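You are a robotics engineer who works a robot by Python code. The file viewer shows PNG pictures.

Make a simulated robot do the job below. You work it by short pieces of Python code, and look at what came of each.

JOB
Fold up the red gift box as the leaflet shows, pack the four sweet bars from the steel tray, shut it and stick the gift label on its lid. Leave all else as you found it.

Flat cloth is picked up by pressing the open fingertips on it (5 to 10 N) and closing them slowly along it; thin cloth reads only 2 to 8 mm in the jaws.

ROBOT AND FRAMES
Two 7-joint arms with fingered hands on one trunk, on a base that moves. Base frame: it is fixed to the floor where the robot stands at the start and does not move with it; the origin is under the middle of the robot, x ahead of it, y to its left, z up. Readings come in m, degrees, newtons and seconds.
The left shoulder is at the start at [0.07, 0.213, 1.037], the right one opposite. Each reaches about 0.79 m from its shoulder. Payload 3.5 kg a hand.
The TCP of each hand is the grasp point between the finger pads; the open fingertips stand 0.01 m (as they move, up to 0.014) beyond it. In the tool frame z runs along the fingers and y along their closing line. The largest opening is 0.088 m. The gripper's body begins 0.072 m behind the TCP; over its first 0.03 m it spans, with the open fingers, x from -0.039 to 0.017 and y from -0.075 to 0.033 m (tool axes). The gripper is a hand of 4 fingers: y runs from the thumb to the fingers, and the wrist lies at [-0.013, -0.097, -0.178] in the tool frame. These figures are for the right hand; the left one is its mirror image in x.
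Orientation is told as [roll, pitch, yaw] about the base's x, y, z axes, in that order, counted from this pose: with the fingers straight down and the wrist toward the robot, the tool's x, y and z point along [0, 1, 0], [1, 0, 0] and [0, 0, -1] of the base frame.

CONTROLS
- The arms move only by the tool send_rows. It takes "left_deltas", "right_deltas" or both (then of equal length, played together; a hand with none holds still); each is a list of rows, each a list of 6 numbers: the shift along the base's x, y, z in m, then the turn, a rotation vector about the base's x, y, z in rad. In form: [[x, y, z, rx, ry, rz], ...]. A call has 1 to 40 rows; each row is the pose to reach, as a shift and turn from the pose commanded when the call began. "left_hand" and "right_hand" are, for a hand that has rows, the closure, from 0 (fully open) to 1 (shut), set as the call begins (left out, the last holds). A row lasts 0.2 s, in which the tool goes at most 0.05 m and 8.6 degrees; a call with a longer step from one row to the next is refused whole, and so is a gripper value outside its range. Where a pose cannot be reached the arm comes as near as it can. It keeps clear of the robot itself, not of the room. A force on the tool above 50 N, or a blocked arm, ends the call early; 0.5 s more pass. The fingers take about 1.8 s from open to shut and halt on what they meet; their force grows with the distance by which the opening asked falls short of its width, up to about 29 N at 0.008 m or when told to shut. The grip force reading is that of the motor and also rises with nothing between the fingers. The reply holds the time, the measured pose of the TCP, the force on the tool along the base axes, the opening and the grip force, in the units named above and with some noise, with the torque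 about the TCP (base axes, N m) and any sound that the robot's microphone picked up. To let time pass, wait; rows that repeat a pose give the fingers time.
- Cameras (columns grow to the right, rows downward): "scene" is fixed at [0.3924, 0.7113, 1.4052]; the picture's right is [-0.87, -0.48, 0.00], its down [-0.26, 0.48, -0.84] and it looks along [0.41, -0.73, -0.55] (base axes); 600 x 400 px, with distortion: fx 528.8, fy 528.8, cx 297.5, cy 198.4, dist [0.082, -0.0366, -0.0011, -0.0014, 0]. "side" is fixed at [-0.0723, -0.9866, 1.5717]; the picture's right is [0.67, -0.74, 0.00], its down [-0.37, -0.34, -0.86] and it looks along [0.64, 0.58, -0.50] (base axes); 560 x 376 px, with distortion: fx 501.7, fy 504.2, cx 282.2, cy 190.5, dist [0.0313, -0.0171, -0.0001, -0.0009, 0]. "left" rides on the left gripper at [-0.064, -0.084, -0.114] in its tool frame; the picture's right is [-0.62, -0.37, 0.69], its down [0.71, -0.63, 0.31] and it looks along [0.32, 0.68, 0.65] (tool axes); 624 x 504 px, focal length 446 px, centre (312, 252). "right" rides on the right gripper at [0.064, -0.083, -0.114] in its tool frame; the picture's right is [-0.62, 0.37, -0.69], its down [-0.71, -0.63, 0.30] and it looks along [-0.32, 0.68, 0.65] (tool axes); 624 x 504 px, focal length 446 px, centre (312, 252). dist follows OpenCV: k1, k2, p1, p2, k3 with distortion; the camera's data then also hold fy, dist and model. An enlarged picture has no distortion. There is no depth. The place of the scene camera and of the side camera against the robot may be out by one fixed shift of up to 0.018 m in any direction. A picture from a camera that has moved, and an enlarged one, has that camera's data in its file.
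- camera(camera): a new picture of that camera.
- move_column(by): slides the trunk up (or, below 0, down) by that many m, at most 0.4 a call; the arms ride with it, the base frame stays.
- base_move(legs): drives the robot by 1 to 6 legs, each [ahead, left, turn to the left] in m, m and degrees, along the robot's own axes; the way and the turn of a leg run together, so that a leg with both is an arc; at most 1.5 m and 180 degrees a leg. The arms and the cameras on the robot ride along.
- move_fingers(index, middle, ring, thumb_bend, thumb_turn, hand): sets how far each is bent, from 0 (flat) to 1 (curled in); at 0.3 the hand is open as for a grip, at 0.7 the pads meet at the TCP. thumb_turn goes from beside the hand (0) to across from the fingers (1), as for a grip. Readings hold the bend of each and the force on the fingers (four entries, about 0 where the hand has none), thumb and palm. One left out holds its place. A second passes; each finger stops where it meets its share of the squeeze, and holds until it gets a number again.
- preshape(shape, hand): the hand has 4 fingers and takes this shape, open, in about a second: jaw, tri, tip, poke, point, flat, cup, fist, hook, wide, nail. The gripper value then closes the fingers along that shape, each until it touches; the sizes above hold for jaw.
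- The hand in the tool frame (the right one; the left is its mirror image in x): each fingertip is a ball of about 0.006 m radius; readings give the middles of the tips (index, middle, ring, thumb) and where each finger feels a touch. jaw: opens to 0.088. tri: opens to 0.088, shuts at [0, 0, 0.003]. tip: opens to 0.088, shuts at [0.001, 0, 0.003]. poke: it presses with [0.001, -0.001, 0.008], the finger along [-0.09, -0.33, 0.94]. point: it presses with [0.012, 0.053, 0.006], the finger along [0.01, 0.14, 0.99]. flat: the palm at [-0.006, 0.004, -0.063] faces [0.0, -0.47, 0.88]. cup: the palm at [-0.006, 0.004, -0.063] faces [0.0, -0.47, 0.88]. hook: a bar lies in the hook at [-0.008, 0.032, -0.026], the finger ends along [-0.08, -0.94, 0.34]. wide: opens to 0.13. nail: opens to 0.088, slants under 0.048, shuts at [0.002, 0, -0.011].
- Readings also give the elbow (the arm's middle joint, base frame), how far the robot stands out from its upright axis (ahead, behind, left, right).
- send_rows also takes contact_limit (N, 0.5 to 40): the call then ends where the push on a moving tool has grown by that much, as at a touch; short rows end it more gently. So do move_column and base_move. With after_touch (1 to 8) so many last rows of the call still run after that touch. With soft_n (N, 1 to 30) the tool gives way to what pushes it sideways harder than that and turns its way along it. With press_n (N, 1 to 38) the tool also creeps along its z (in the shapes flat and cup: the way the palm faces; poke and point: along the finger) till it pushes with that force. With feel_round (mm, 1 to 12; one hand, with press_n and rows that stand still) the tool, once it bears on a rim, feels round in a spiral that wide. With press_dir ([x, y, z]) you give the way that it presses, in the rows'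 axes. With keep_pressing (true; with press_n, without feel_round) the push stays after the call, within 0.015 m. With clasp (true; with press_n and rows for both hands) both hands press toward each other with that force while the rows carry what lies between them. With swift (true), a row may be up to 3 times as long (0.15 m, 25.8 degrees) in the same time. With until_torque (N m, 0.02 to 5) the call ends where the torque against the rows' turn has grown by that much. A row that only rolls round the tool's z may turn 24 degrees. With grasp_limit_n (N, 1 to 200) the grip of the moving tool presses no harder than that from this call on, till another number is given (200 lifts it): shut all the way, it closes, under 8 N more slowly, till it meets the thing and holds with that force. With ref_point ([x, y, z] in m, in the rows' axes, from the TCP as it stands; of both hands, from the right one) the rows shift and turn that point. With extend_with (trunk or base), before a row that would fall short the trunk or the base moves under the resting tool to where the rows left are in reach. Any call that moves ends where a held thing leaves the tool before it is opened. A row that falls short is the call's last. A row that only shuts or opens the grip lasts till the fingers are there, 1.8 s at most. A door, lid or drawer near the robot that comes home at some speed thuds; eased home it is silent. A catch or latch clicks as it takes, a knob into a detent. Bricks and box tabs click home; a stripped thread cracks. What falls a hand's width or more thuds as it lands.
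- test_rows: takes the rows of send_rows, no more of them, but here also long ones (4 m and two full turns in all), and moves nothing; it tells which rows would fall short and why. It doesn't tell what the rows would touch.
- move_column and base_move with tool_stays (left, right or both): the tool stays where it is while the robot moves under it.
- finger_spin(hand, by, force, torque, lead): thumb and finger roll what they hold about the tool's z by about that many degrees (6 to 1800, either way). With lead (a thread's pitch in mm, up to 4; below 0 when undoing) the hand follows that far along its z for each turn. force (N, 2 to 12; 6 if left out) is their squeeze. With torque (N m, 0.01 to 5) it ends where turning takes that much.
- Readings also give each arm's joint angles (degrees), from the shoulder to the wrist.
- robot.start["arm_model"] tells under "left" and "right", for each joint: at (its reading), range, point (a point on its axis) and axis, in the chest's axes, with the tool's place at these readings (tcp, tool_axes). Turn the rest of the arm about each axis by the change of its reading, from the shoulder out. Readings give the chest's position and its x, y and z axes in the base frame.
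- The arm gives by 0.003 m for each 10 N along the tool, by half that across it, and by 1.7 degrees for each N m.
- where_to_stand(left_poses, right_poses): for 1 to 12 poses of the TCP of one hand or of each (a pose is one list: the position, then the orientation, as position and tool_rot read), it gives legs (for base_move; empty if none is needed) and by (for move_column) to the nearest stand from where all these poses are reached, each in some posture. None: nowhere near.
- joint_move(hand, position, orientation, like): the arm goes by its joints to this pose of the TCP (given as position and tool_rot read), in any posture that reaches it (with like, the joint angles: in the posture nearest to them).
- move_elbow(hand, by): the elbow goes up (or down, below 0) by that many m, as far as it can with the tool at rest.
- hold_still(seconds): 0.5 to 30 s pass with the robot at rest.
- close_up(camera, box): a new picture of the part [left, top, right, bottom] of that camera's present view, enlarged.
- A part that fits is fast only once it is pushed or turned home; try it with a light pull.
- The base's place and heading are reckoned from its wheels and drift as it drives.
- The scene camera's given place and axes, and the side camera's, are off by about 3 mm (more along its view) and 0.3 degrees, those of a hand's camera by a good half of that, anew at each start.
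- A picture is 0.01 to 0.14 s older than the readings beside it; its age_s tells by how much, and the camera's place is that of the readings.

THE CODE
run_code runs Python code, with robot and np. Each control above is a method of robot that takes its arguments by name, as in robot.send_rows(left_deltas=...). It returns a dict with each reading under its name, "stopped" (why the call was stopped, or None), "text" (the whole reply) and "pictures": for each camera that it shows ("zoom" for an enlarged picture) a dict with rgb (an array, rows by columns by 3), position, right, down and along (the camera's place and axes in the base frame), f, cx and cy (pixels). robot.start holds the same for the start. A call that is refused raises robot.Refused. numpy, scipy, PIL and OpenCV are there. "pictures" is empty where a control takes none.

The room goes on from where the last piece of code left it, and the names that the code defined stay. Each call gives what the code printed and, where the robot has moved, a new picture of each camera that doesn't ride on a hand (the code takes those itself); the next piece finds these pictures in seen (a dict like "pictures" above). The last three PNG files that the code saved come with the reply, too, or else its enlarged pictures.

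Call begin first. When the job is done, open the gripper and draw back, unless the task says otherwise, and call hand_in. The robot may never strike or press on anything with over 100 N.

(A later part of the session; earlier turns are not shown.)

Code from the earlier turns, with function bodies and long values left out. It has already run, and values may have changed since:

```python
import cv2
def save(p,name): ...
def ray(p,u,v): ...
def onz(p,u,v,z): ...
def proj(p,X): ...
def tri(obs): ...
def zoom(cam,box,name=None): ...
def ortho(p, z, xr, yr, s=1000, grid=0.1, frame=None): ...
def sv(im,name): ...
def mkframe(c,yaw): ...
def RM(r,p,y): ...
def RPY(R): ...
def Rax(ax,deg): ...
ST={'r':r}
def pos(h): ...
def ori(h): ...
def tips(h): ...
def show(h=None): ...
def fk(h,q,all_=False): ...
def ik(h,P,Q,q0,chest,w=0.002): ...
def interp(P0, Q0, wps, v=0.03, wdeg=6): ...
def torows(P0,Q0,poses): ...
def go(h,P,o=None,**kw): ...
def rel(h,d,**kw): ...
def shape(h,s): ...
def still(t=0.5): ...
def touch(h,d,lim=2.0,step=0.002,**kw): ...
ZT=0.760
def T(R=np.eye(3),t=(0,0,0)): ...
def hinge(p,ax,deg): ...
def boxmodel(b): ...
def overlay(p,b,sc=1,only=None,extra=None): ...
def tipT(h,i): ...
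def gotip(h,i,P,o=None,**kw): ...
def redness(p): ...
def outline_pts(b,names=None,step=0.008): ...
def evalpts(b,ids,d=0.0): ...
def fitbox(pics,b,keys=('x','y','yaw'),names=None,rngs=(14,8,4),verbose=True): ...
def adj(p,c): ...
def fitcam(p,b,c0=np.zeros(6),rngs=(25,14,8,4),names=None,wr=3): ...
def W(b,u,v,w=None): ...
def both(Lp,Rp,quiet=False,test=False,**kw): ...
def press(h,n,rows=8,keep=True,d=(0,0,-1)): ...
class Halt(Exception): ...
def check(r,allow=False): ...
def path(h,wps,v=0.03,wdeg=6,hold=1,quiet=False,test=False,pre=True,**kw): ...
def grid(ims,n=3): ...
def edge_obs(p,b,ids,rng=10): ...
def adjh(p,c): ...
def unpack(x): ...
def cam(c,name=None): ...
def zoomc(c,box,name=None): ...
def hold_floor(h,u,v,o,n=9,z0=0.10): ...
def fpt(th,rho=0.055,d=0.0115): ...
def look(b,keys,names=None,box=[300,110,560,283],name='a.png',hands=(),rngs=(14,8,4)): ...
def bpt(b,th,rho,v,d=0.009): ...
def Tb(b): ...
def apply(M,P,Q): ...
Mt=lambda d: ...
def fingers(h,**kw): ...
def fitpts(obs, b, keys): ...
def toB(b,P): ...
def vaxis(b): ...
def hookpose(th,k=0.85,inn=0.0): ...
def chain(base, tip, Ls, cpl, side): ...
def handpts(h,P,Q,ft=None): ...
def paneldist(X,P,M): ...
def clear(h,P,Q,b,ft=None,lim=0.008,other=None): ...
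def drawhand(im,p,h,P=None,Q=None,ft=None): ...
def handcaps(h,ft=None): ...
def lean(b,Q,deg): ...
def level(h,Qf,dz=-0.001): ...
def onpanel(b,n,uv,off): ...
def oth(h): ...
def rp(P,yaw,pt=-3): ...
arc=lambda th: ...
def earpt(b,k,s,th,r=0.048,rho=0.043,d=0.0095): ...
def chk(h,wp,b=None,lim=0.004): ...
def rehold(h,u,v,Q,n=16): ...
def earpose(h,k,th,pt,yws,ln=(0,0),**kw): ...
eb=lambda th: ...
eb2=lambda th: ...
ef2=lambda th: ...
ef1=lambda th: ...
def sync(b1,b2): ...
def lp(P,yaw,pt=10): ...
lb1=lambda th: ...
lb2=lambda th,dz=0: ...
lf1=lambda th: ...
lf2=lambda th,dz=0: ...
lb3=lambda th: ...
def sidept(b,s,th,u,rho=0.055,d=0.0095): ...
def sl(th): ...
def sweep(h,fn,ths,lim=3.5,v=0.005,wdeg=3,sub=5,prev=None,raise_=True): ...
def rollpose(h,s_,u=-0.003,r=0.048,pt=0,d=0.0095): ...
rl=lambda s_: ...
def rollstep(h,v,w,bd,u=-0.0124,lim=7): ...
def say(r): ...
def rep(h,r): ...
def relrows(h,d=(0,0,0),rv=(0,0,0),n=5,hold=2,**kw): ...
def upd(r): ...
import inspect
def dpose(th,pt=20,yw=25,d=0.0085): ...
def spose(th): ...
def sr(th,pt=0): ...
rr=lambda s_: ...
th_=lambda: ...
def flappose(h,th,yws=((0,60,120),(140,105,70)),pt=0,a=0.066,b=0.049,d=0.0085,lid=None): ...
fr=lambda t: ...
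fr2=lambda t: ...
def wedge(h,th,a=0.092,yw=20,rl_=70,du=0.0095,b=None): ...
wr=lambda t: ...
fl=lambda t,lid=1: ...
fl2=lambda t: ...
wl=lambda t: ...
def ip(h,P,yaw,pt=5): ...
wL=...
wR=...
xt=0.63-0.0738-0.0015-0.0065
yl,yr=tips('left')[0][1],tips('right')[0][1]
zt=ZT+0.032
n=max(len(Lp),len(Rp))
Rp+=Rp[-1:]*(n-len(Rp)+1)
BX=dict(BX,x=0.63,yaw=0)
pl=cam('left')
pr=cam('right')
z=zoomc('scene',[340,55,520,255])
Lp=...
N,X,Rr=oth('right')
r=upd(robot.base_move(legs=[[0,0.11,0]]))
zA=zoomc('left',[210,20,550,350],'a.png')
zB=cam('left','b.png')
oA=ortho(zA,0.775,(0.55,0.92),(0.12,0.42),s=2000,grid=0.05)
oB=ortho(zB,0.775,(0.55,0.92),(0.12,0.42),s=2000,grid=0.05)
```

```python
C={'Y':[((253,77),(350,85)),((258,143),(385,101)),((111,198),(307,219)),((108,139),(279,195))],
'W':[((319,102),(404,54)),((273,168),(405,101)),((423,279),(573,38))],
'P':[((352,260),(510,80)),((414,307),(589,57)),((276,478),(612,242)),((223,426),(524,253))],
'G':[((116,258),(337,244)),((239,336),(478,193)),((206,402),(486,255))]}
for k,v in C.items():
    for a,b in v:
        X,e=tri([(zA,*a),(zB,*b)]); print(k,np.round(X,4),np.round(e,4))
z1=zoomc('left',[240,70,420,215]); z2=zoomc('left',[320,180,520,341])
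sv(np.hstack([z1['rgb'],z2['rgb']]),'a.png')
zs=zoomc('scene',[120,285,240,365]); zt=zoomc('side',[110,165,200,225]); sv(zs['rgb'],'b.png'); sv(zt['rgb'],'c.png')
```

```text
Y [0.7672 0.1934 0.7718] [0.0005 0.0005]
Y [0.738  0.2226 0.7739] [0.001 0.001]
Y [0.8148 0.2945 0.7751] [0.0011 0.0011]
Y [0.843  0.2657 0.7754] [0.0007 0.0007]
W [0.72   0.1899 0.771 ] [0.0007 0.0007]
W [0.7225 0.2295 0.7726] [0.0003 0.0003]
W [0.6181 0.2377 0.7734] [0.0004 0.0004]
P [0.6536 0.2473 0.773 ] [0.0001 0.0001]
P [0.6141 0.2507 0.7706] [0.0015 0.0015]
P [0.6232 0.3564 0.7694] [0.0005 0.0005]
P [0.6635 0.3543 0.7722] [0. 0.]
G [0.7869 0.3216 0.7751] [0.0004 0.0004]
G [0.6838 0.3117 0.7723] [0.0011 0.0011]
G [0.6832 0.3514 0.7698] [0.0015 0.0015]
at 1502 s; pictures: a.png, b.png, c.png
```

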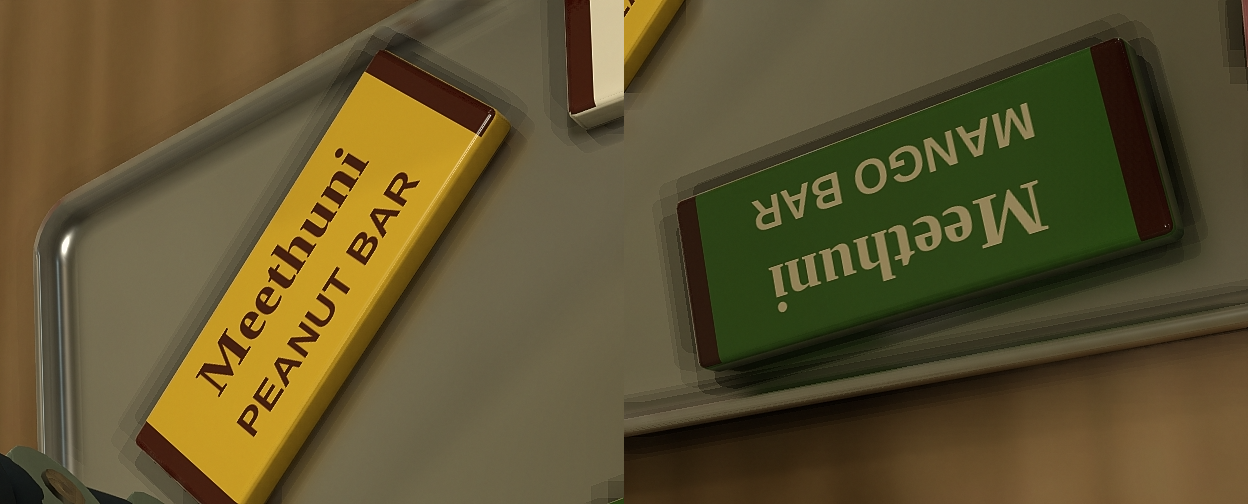

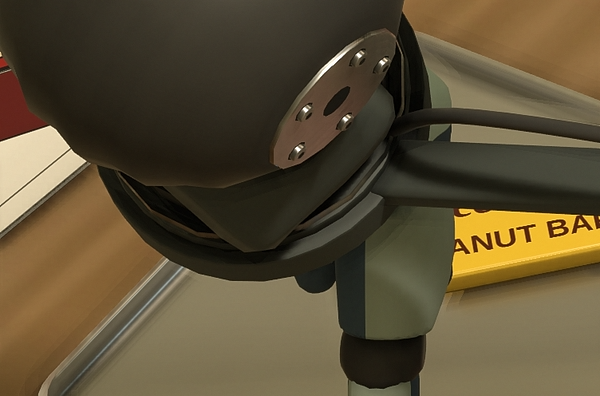

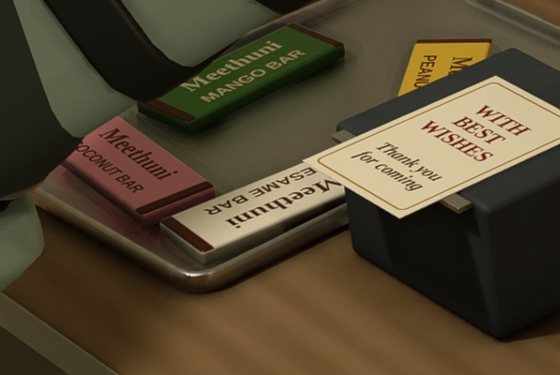

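```python
BARS={'Y':(0.7905,0.2445,43.3),'P':(0.6385,0.302,85.2),'W':(0.669,0.2135,-4.5),'G':(0.7345,0.3365,5.5)}
shape('left','tri'); upd(robot.send_rows(left_deltas=[[0]*6]*5,left_hand=0.3)); still(0.8); print(ST['r']['left_fingertips'],ST['r']['left_gripper_width'])
def Qbar(ang,ln=8,p=-0.5): return Rax((0,0,1),ang)@Rax((0,-1,0),ln)@RM(0,p,-90)
def pickpose(k,z=0.773,off=0.014,xy=None):
    x,y,a=BARS[k]; d=np.array([np.cos(np.radians(a)),np.sin(np.radians(a)),0])
    return np.array([x,y,z])-off*d,Qbar(a)
def placepose(v,w,u=0.008,off=0.014): return W(BX,u-off,v,w),Qbar(BX['yaw'])
L=lambda P,Q: list(map(float,P))+list(map(float,RPY(Q)))
picks=[L(*pickpose(k)) for k in 'YPWG']; places=[L(*placepose(v,w)) for v in(-0.034,0.034) for w in (0.013,)]+[L(*placepose(v,0.11,u=-0.01)) for v in(-0.034,)]
for nm,ps in (('all',picks+places),('picks',picks),('places',places),('noG',picks[:3]+places)):
    r=robot.where_to_stand(left_poses=ps); print(nm,r['text'][:300])
for v in (-0.034,0.034):
    for w in (0.013,0.024,0.06): print(v,w,' '.join(s for s in clear('left',*placepose(v,w),BX,lim=0.02).split() if not any(k in s for k in('floor','table'))))
```

```text
[[-0.0072, 0.0361, 0.0023], [0.0074, 0.0365, 0.0023], [0.0205, -0.0056, -0.0476], [-0.0004, -0.0376, 0.0017]] 0.0601
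all legs: [[0.15, 0.0, 0.0]]
by: -0.1
picks legs: [[0.15, 0.075, 0.0]]
by: 0.0
places legs: [[0.075, -0.075, 0.0]]
by: -0.1
noG legs: [[0.15, -0.075, 0.0]]
by: 0.0
-0.034 0.013 middle-iR:11 middletip-iR:17 middle-efR:18 index-iR:18 middle-ebR:19
-0.034 0.024 middle-iR:11 middletip-iR:17 middle-efR:18 index-iR:18 middle-ebR:19
-0.034 0.06 middle-iR:14 middle-sR:15 middletip-iR:17 middletip-sR:19 index-iR:20
0.034 0.013 flange-dL:7 thenar-iL:18 wrist-dL:18 thumb-iL:19
0.034 0.024 flange-dL:8 thenar-iL:18 thumb-iL:19 wrist-dL:20
0.034 0.06 flange-dL:13 thumb-iL:19
at 1506 s; pictures: scene, side
```

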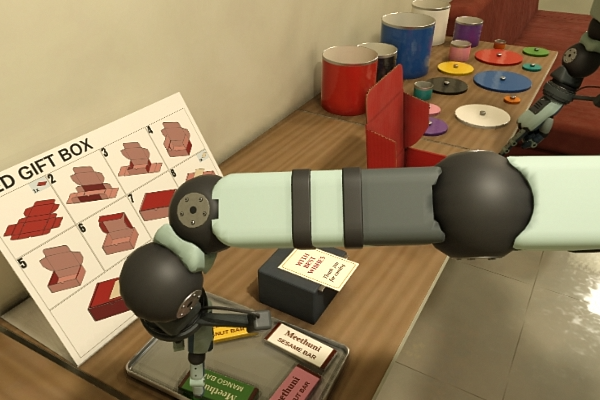

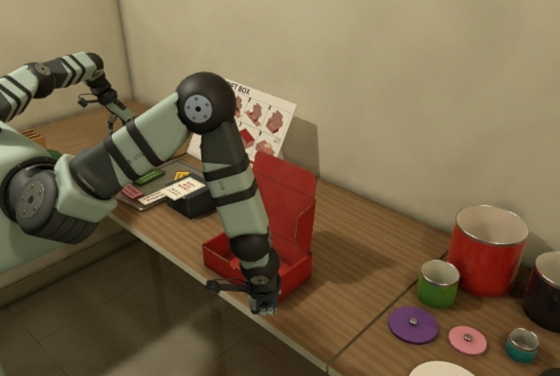

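```python
go('left',(0.55,0.25,1.0),(0,10,-50),v=0.03)
print(ST['r']['right_elbow'],pos('right'))
wp=[(np.array([0.33,-0.62,0.92]),RM(0,25,10))]
ok=path('right',wp,test=True)
if ok: path('right',wp,v=0.03)
N,X,Rr=oth('right'); print('right max x',(X[:,0]+Rr).max(),'min z',(X[:,2]-Rr).min(),ST['r']['right_elbow'],ST['r']['stands out'])
```

```text
left p [0.5494, 0.2497, 0.9991] rot [0.0, 10.2, -49.9] F [-0.1, -0.2, -0.2] w 0.0601 ff [0.0, 0.1, 0.0, 0.0, 0.0, 0.0] q [121, 74, 77, 114, 74, -18, -94]
left joints allow a turn about the tool's z of: [60.0, -250.0]
[0.3713, -0.4405, 1.3239] [ 0.4402 -0.4705  0.8512]
every row is in reach
right p [0.331, -0.619, 0.9204] rot [0.3, 25.1, 10.3] F [0.6, 0.8, -0.2] w 0.0363 ff [0.0, 0.0, 0.1, 0.0, 0.0, 0.0] q [152, 35, -75, 108, -35, -26, -70]
right joints allow a turn about the tool's z of: [290.0, -160.0]
right max x 0.41630366980463523 min z 0.8990779191775438 [0.3088, -0.4609, 1.3492] [0.474, 0.265, 0.556, 0.63]
at 1510 s; pictures: scene, side
```

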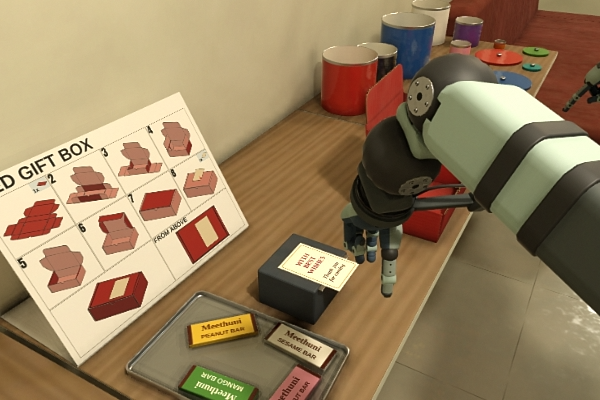

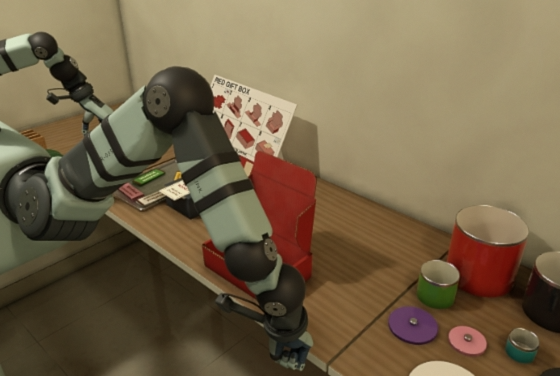

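```python
r=upd(robot.base_move(legs=[[0.10,0.0,0]])); print(r['stopped'],r['robot x, y, heading'])
r=upd(robot.move_column(by=-0.06)); print(r['stopped'],r['chest position']); show()
def carry(k,v,w):
    P,Q=pickpose(k); Pp,Qp=placepose(v,w)
    return [(P+[0,0,0.06],Q),(P,Q),(P+[0,0,0.135],Q),(np.array([0.58,0.10,0.915]),Qbar(0)),(W(BX,-0.06,0.12,0.125),Qp),(W(BX,-0.06,v,0.115),Qp),(W(BX,-0.015,v,0.10),Qp),(Pp,Qp)]
for k,v in (('Y',-0.034),('P',0.03),('W',-0.034),('G',0.03)):
    print(k,end=' '); path('left',carry(k,v,0.013),test=True)
```

```text
None [0.2257, -0.0561, -0.3]
None [0.2286, -0.0544, 1.0969]
left p [0.6455, 0.25, 0.9406] rot [0.1, 10.2, -49.9] F [-0.2, -0.9, 0.6] w 0.0601 ff [0.1, 0.0, 0.0, 0.0, 0.1, 0.0] q [121, 74, 76, 114, 74, -18, -94]
right p [0.4285, -0.6199, 0.8608] rot [0.0, 24.8, 10.3] F [1.0, 0.1, -0.9] w 0.0363 ff [0.0, 0.0, 0.1, 0.0, 0.0, 0.0] q [152, 35, -74, 108, -35, -26, -70]
Y every row is in reach
P every row is in reach
W every row is in reach
G every row is in reach
at 1514 s; pictures: scene, side
```

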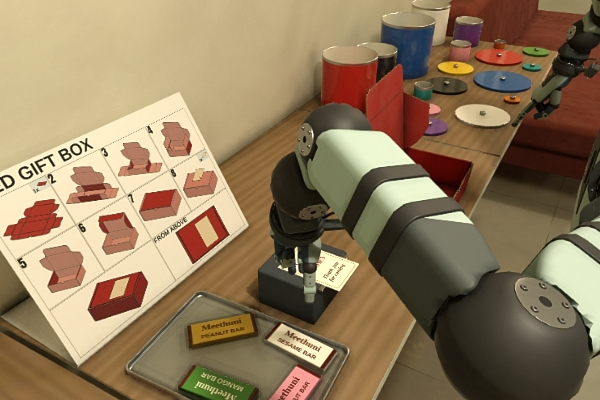

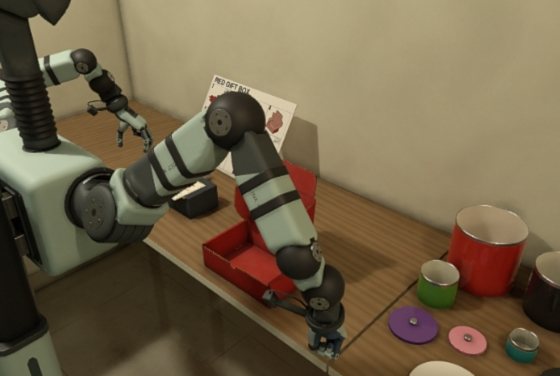

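```python
go('left',(0.69,0.39,0.91),(0,10,-55),v=0.03,quiet=True)
zB=cam('left')
def barpts(k,z=0.773):
    x,y,a=BARS[k]; c,s=np.cos(np.radians(a)),np.sin(np.radians(a))
    return np.array([[x+c*i*0.0525-s*j*0.0205,y+s*i*0.0525+c*j*0.0205,z] for i,j in((1,1),(1,-1),(-1,-1),(-1,1))])
def showbars(p,ks='YPWG',xr=(0.57,0.89),yr=(0.15,0.40),s=2400):
    o=ortho(p,0.773,xr,yr,s=s,grid=0.05)
    for k in ks:
        q=barpts(k); cv2.polylines(o,[np.int32(np.c_[(yr[1]-q[:,1])*s,(xr[1]-q[:,0])*s]*16)],True,(255,0,255),1,cv2.LINE_AA,4)
    return o
oB=showbars(zB)
P,Q=pickpose('Y'); go('left',P+[0,0,0.07],Q,v=0.025)
pl=cam('left'); sv(np.hstack([oB,showbars(pl)]),'a.png'); sv(pl['rgb'],'b.png')
```

```text
left p [0.7806, 0.2355, 0.8427] rot [7.5, -0.4, -46.9] F [0.5, -0.4, -0.6] w 0.0601 ff [0.0, 0.1, 0.0, 0.0, 0.0, 0.1] q [108, 60, 60, 94, 36, -9, -101]
left joints allow a turn about the tool's z of: [180.0, -170.0]
at 1518 s; pictures: scene, side, a.png, b.png
```

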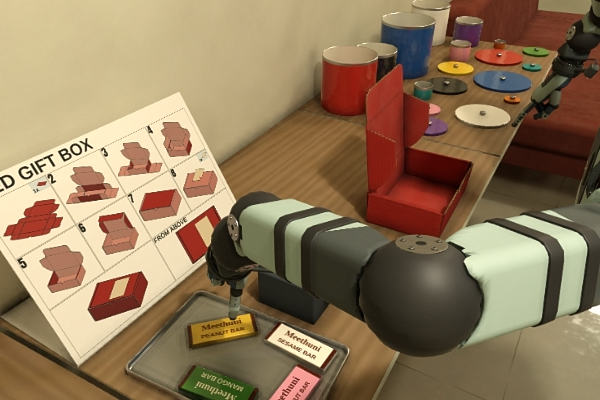

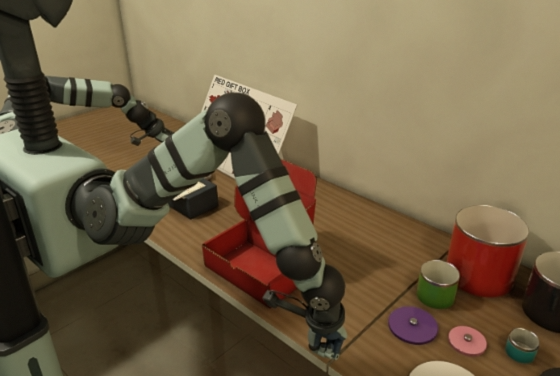

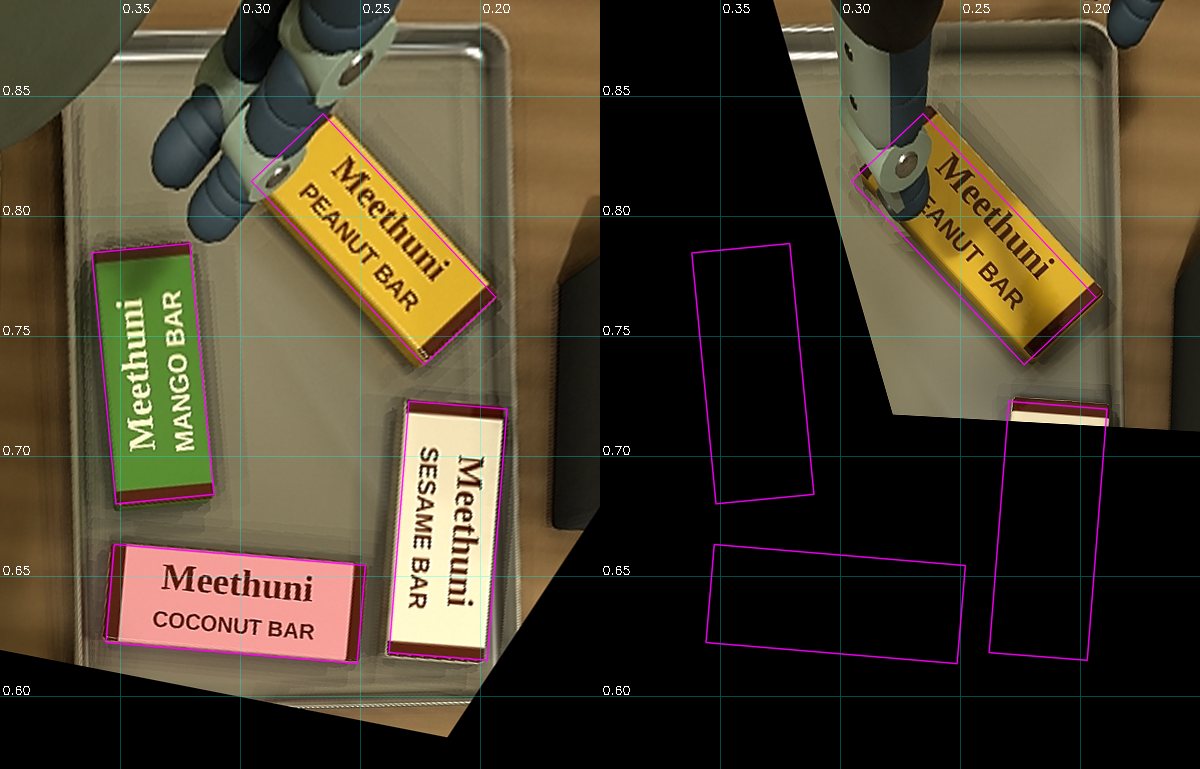

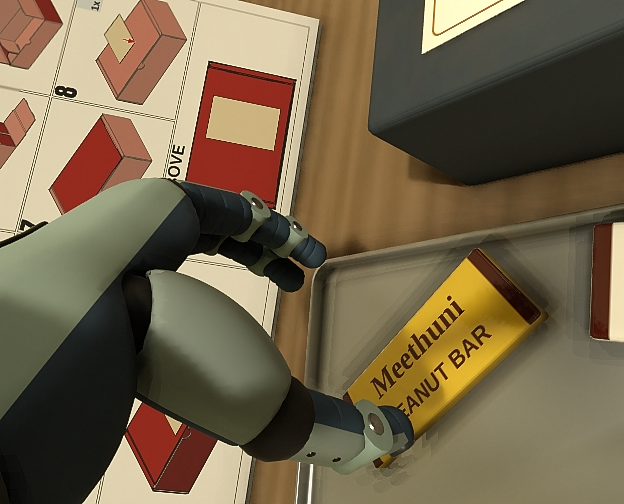

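```python
BARS['Y']=(0.792,0.2435,43.3)
def pick(k,n=8):
    P,Q=pickpose(k,z=0.790)
    r=go('left',P,Q,v=0.012,quiet=True,contact_limit=2.5); assert not r['stopped']
    r=touch('left',(0,0,-0.024),2.0,step=0.001); print('touch',r['stopped'] is not None,pos('left'),np.round(tips('left')[:,2],4),r['left_finger forces'])
    if tips('left')[[0,3],2].min()>0.7715: raise Halt('too high')
    rel('left',(0,0,0.0012),v=0.002,quiet=True)
    r=upd(robot.send_rows(left_deltas=[[0]*6]*10,left_hand=1.0,grasp_limit_n=n)); 
    print('grip',r['left_gripper_width'],r['left_finger forces'],np.round(tips('left')[:,2],4))
    return r
pick('Y')
cam('left','a.png')
r=rel('left',(0,0,0.03),v=0.006); r=still(1.0); print(r['left_mean force'],r['left_gripper_width'],r['left_finger forces']); cam('left','b.png');
```

```text
touch True [0.7819 0.2354 0.775 ] [0.7713 0.7741 0.825  0.7729] [0.2, 0.0, 0.0, 0.1, 0.0, 0.0]
grip 0.0373 [4.2, 3.9, 0.0, 0.0, 7.8, 0.0] [0.772  0.7744 0.8318 0.7729]
left p [0.7829, 0.2356, 0.8051] rot [8.5, -0.6, -46.7] F [-0.9, 0.4, -0.5] w 0.0373 ff [4.0, 3.8, 0.1, 0.0, 7.7, 0.0] q [102, 60, 60, 93, 31, -6, -103]
left joints allow a turn about the tool's z of: [190.0, -170.0]
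[0.14, 0.18, -0.38] 0.0373 [4.0, 3.9, 0.1, 0.0, 7.8, 0.0]
at 1531 s; pictures: scene, side, a.png, b.png
```

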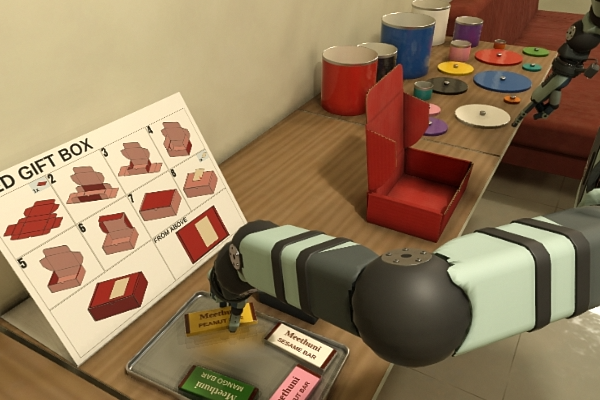

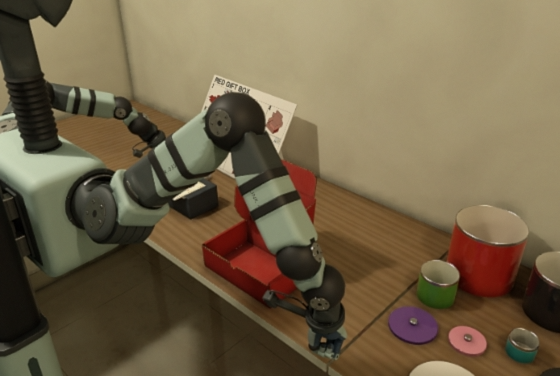

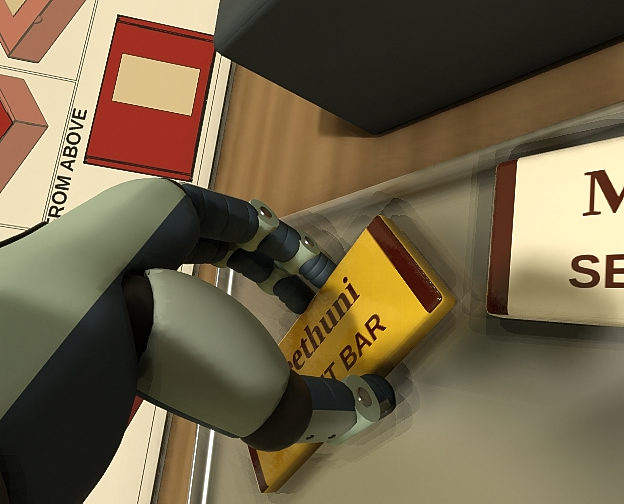

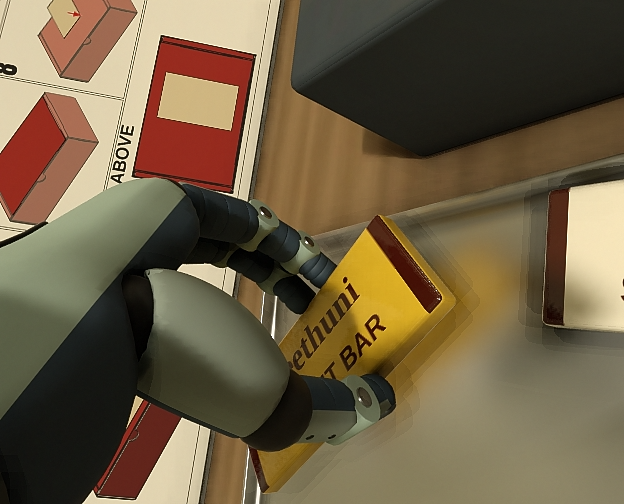

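```python
def tobox(v):
    P=pos('left'); Q=ori('left'); Qp=Qbar(BX['yaw'])
    wp=[(np.r_[P[:2],0.91],None),(np.array([0.60,0.13,0.92]),Qbar(10)),(W(BX,-0.06,0.14,0.13),Qp),(W(BX,-0.06,v,0.115),Qp)]
    chk('left',wp[2:],lim=0.008) if False else None
    r=path('left',wp,v=0.022,wdeg=5); 
    assert not r['stopped']
    return r
for P,Q in interp(W(BX,-0.06,0.2,0.13),Qbar(0),[(W(BX,-0.06,-0.034,0.115),Qbar(0))],0.02):
    c=clear('left',P,Q,BX,lim=0.015)
    if c: print(P,c)
tobox(-0.034); print(ST['r']['left_elbow'])
pl=cam('left'); z=zoomc('scene',[340,55,520,255])
bh=fitbox([pl],BX,('x','y','yaw'),['floor','oR','iR','sR','b','lid'],(14,8,4))
sv(overlay(pl,bh),'a.png'); sv(overlay(z,BX),'b.png')
```

```text
left p [0.5713, -0.3063, 0.8752] rot [7.9, -0.9, -89.8] F [0.0, 0.5, -0.7] w 0.0372 ff [4.0, 3.7, 0.1, 0.0, 7.7, 0.0] q [107, -15, 76, 90, 37, 3, -72]
left joints allow a turn about the tool's z of: [40.0, -40.0]
[0.562, 0.0568, 1.1718]
fit {'x': 0.6313, 'y': -0.2725, 'yaw': -0.1154} n [21] med 0.33
at 1539 s; pictures: scene, side, a.png, b.png
```

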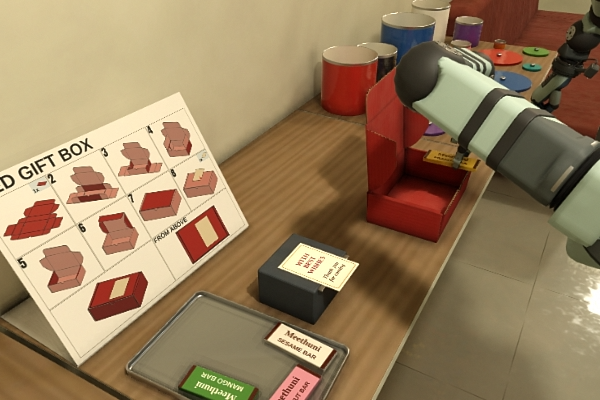

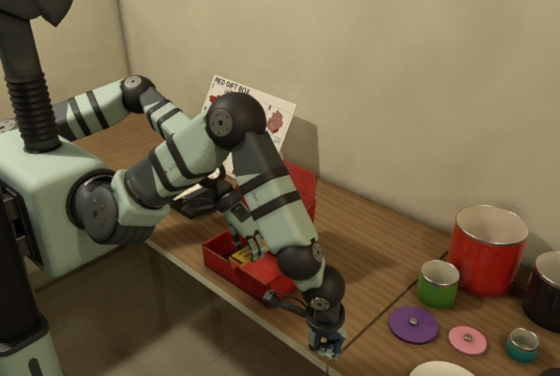

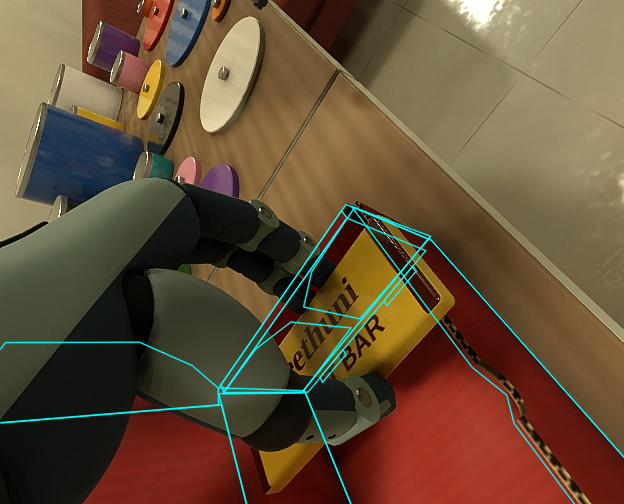

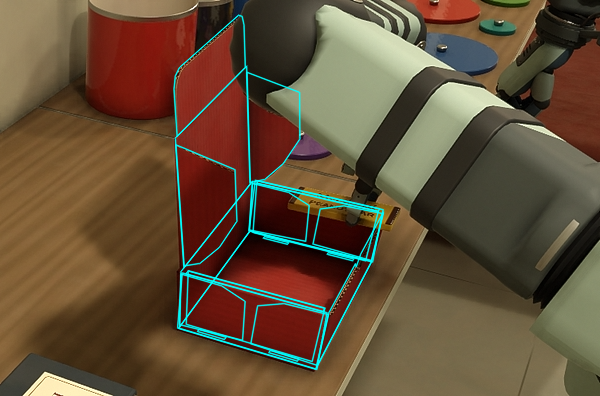

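```python
BX=dict(BX,x=0.631,y=-0.272,yaw=-0.1,f=85)
def place(v,w0,u=0.008):
    Pp,Qp=placepose(v,w0+0.012,u=u)
    r=path('left',[(W(BX,-0.015,v,0.10),Qp),(W(BX,-0.008,v,0.07),Qp),(Pp,Qp)],v=0.012,quiet=True,contact_limit=2.5); assert not r['stopped']
    r=touch('left',(0,0,-0.02),1.5,step=0.001); print('touch',r['stopped'] is not None,toB(BX,pos('left')),r['left_ft_force'])
    if not r['stopped']: raise Halt('no touch')
    cam('left','a.png')
    r=upd(robot.send_rows(left_deltas=[[0]*6]*6,left_hand=0.42)); print(r['left_gripper_width'],r['left_finger forces'])
    r=path('left',[(pos('left')+[0,0,0.02],None),(W(BX,-0.015,v,0.07),None),(W(BX,-0.055,v,0.115),None)],v=0.012,quiet=True,contact_limit=2.5)
    cam('left','b.png')
place(-0.034,0.013)
```

```text
touch True [-0.0066 -0.035   0.0149] [0.7, -0.5, -1.3]
0.0505 [0.1, 0.1, 0.0, 0.0, 0.0, 0.1]
at 1555 s; pictures: scene, side, a.png, b.png
```

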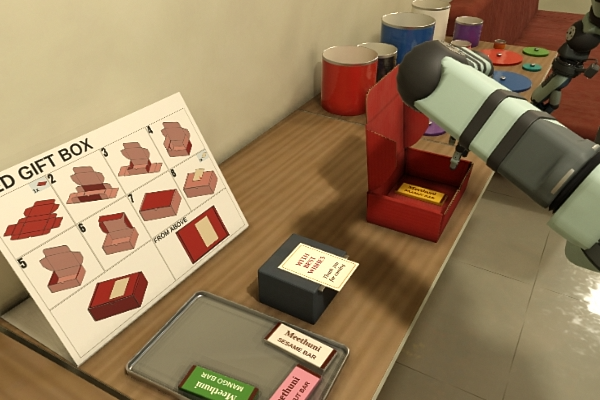

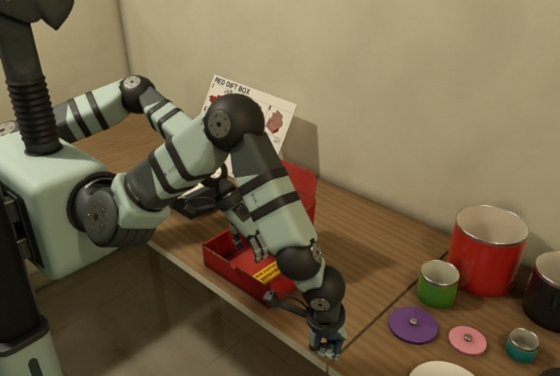

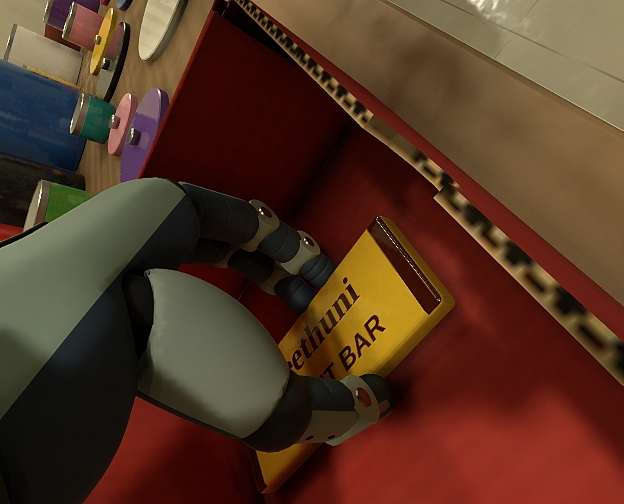

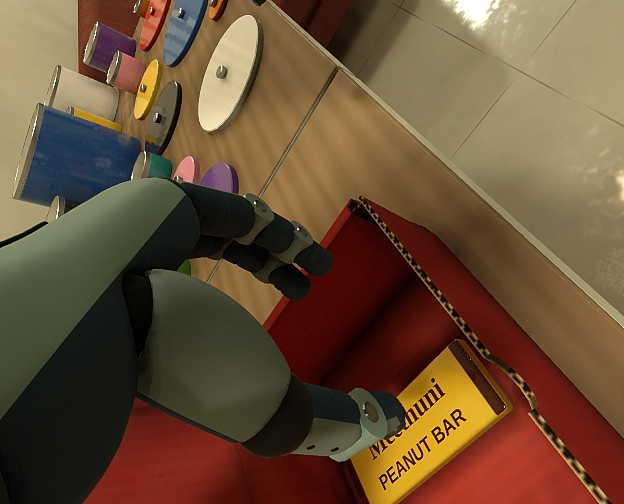

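```python
def totray(P,Q):
    wp=[(W(BX,-0.06,0.14,0.135),Qbar(0)),(np.array([0.60,0.14,0.92]),Qbar(10)),(np.r_[P[:2],0.90],Q),(P,Q)]
    r=path('left',wp,v=0.03,wdeg=7); assert not r['stopped']
upd(robot.send_rows(left_deltas=[[0]*6]*2,left_hand=0.38))
P,Q=pickpose('P'); totray(P+[0.003,0,0.05],Q)
pl=cam('left'); sv(showbars(pl,'PWG'),'a.png'); sv(pl['rgb'],'b.png'); print(tips('left'))
```

```text
left p [0.6381, 0.2902, 0.824] rot [8.1, -0.1, -5.0] F [0.1, -0.7, -0.2] w 0.0533 ff [0.1, 0.0, 0.0, 0.0, 0.1, 0.0] q [121, 86, 52, 132, 56, 32, -61]
left joints allow a turn about the tool's z of: [190.0, -20.0]
[[0.6706 0.2809 0.82  ]
 [0.672  0.2948 0.8212]
 [0.6338 0.3048 0.8723]
 [0.6041 0.2933 0.8219]]
at 1562 s; pictures: scene, side, a.png, b.png
```

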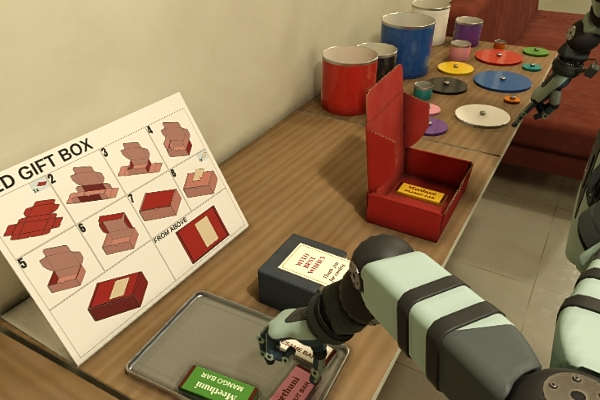

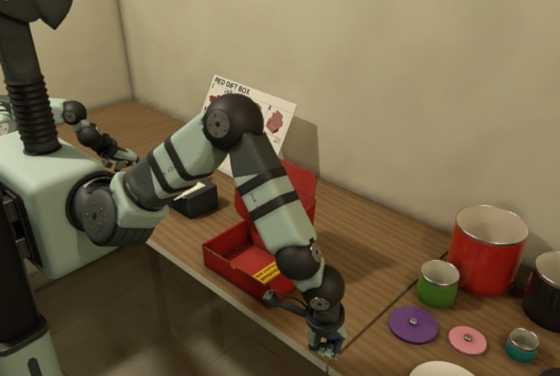

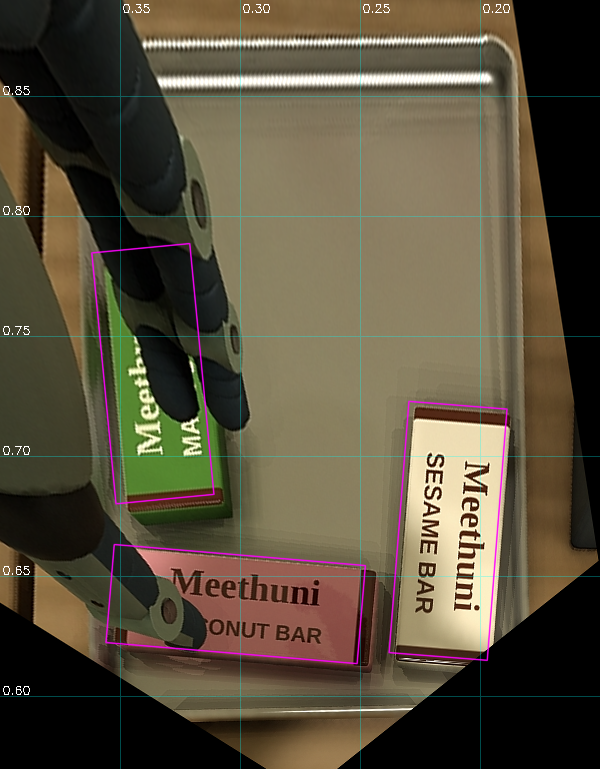

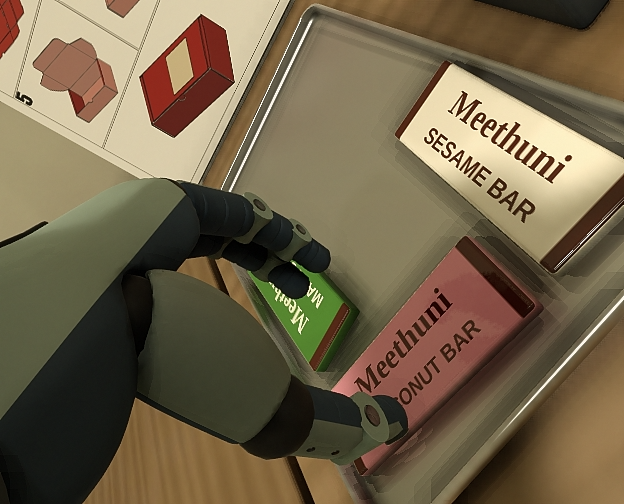

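```python
BARS['P']=(0.6435,0.300,85.2)
pick('P')
r=rel('left',(0,0,0.03),v=0.006); r=still(0.6); print(r['left_mean force'],r['left_gripper_width'],r['left_finger forces']); cam('left','c.png')
assert 0.033<r['left_gripper_width']<0.043
```

```text
touch True [0.6438 0.285  0.7745] [0.7709 0.772  0.8227 0.7721] [1.3, 0.0, 0.0, 0.0, 0.2, 0.0]
grip 0.0361 [3.7, 4.4, 0.1, 0.1, 8.4, 0.1] [0.7729 0.776  0.8339 0.7751]
left p [0.642, 0.2867, 0.806] rot [8.0, -0.6, -5.0] F [0.1, -0.6, -0.6] w 0.0356 ff [4.0, 3.7, 0.1, 0.0, 7.8, 0.0] q [118, 84, 48, 131, 49, 34, -63]
left joints allow a turn about the tool's z of: [190.0, -10.0]
[-0.23, 0.15, -0.58] 0.0356 [4.0, 3.7, 0.0, 0.0, 7.8, 0.0]
at 1574 s; pictures: scene, side, c.png
```

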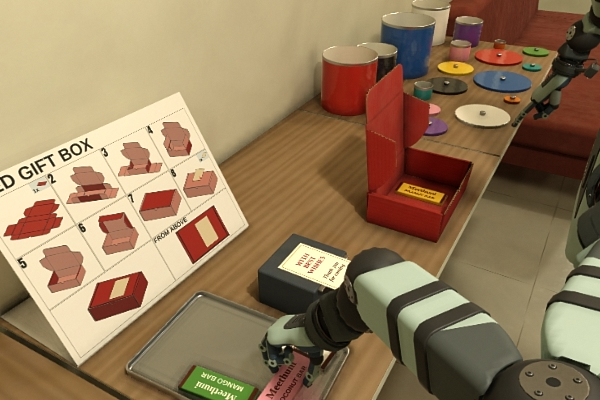

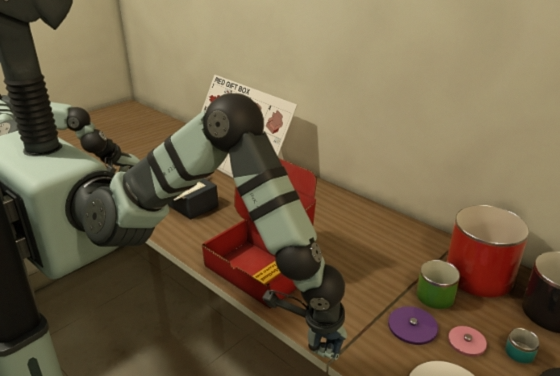

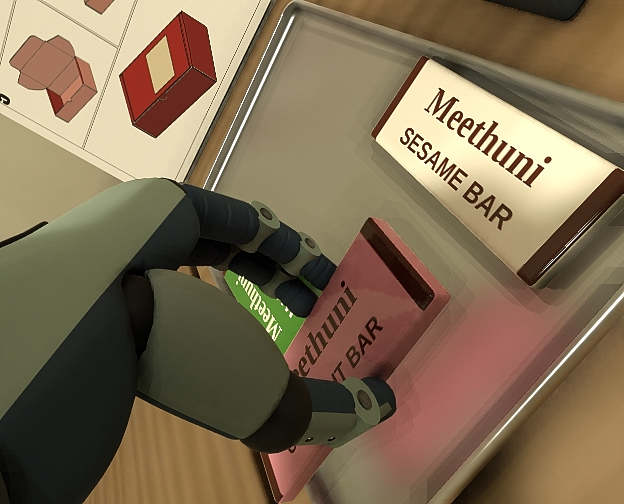

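```python
rel('left',(0.001,0,-0.022),v=0.005,quiet=True,contact_limit=2)
r=touch('left',(0,0,-0.015),1.5,step=0.001); print(pos('left'))
r=upd(robot.send_rows(left_deltas=[[0]*6]*6,left_hand=0.42)); print(r['left_gripper_width'],r['left_finger forces'])
r=touch('left',(0,0,-0.008),2.5,step=0.0007); print(pos('left'),np.round(tips('left')[:,2],4),r['left_finger forces'])
r=upd(robot.send_rows(left_deltas=[[0]*6]*10,left_hand=1.0,grasp_limit_n=8)); print('grip',r['left_gripper_width'],r['left_finger forces'],np.round(tips('left')[:,2],4),r['left_ft_force'])
r=rel('left',(0,0,0.03),v=0.006); r=still(0.6); print(r['left_mean force'],r['left_gripper_width'],r['left_finger forces']); cam('left','c.png');
```

```text
[0.6431 0.2856 0.7755]
0.0515 [0.0, 0.0, 0.1, 0.0, 0.1, 0.0]
[0.6445 0.2856 0.7742] [0.771  0.7729 0.822  0.7717] [1.5, 0.1, 0.0, 0.0, 0.1, 0.0]
grip 0.0374 [3.9, 4.3, 0.0, 0.0, 7.8, 0.1] [0.7706 0.7723 0.832  0.7714] [0.2, -0.4, 0.8]
left p [0.6451, 0.2854, 0.8039] rot [8.0, -0.6, -5.0] F [-0.4, -0.4, -1.1] w 0.0372 ff [3.6, 4.2, 0.0, 0.0, 7.8, 0.0] q [118, 83, 47, 130, 48, 35, -63]
left joints allow a turn about the tool's z of: [190.0, -10.0]
[-0.03, -0.03, -0.56] 0.0372 [3.6, 4.3, 0.0, 0.1, 7.9, 0.0]
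at 1587 s; pictures: scene, side, c.png
```

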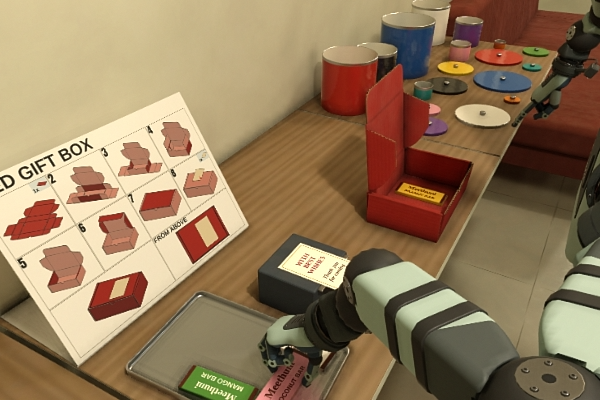

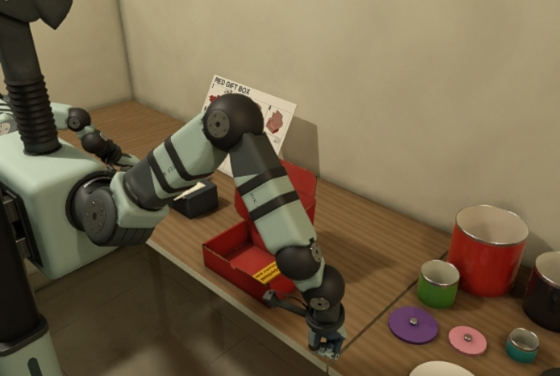

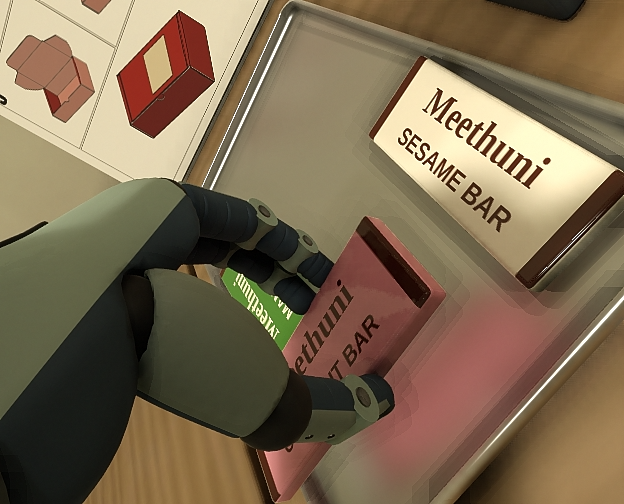

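```python
def pick(k,n=8):
    P,Q=pickpose(k,z=0.790)
    r=go('left',P,Q,v=0.012,quiet=True,contact_limit=2.5); assert not r['stopped']
    r=touch('left',(0,0,-0.024),2.5,step=0.001); print('touch',r['stopped'] is not None,pos('left'),np.round(tips('left')[:,2],4),r['left_finger forces'])
    if tips('left')[[0,3],2].min()>0.7725: raise Halt('too high')
    r=upd(robot.send_rows(left_deltas=[[0]*6]*10,left_hand=1.0,grasp_limit_n=n)); 
    print('grip',r['left_gripper_width'],r['left_finger forces'],np.round(tips('left')[:,2],4))
    return r
tobox(0.033); print(ST['r']['left_gripper_width'])
place(0.033,0.013,u=0.007)
```

```text
left p [0.5702, -0.2402, 0.8751] rot [7.9, -0.6, -90.1] F [-0.6, -0.7, -0.1] w 0.0338 ff [4.6, 3.4, 0.0, 0.0, 7.5, 0.1] q [112, -4, 73, 106, 34, 4, -70]
left joints allow a turn about the tool's z of: [60.0, -50.0]
0.0338
touch True [-0.0074  0.0342  0.0227] [0.7, 0.4, 0.2]
0.0511 [0.0, 0.0, 0.0, 0.0, 0.0, 0.1]
at 1610 s; pictures: scene, side, a.png, b.png
```

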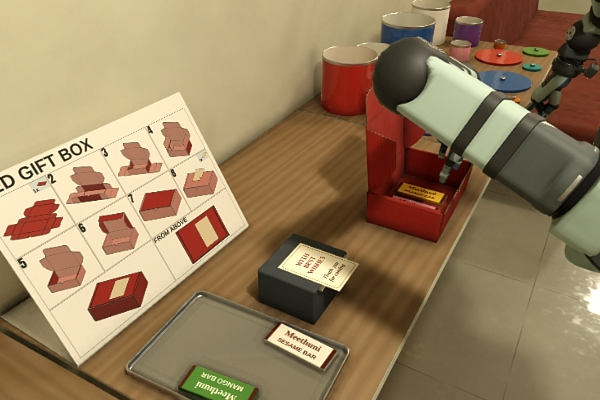

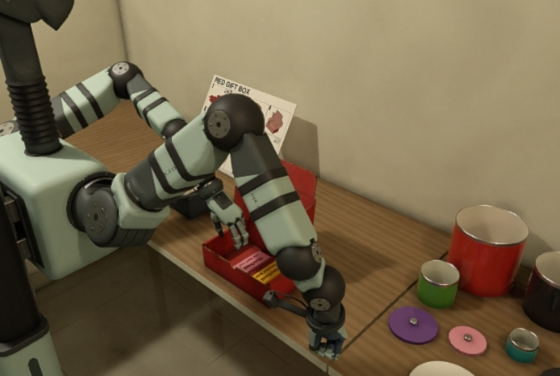

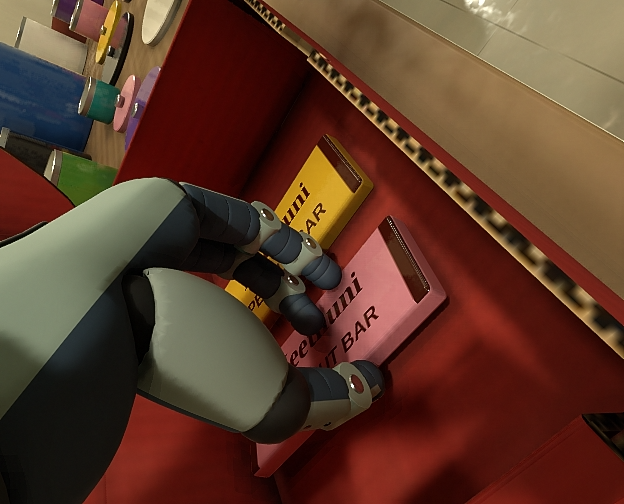

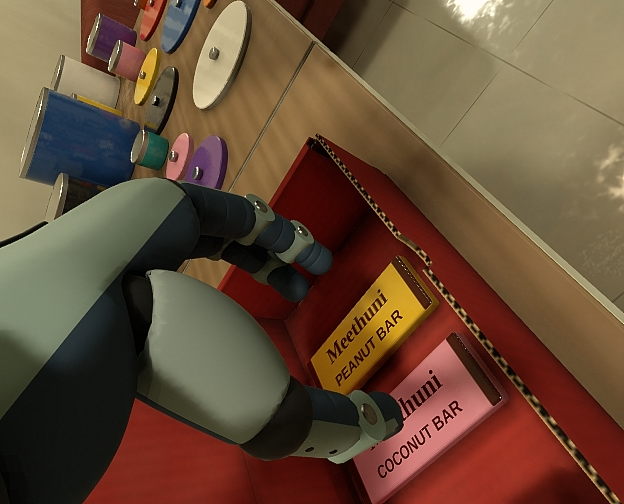

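```python
upd(robot.send_rows(left_deltas=[[0]*6]*2,left_hand=0.33))
x,y,a=BARS['W']; Q=RM(0,0,a); totray(np.array([x+0.001,y+0.002,0.81]),Q)
r=touch('left',(0,0,-0.032),1.5,step=0.0012); print(r['stopped'] is not None,np.round(tips('left'),4),r['left_finger forces'])
assert r['stopped']
r=relrows('left',(0,0,0),n=1,hold=4,press_n=3,press_dir=[0,0,-1]); print(r['left_finger forces'],r['stopped'])
r=relrows('left',(0,0.03,0),n=15,hold=1,press_n=3,press_dir=[0,0,-1]); print(r['left_finger forces'],r['left_ft_force'],r['stopped'],pos('left'))
rel('left',(0,0,0.03),v=0.008,quiet=True)
go('left',(0.69,0.39,0.91),(0,10,-55),v=0.03,quiet=True)
zB=cam('left'); sv(showbars(zB,'WG'),'a.png')
```

```text
left p [0.6688, 0.2161, 0.8086] rot [0.3, 0.2, -4.4] F [0.2, -0.7, 0.3] w 0.0574 ff [0.1, 0.1, 0.0, 0.1, 0.1, 0.1] q [117, 68, 48, 129, 46, 31, -46]
left joints allow a turn about the tool's z of: [200.0, -240.0]
True [[0.7075 0.2059 0.7798]
 [0.7074 0.2214 0.7815]
 [0.6676 0.2369 0.8306]
 [0.6355 0.2189 0.7822]] [0.0, 0.0, 0.1, 0.0, 0.0, 0.1]
[0.0, 4.2, 0.0, 0.0, 0.0, 0.0] None
[2.7, 0.0, 0.0, 0.1, 0.1, 0.1] [0.5, -0.7, 2.6] None [0.6705 0.2441 0.7827]
at 1631 s; pictures: scene, side, a.png
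```

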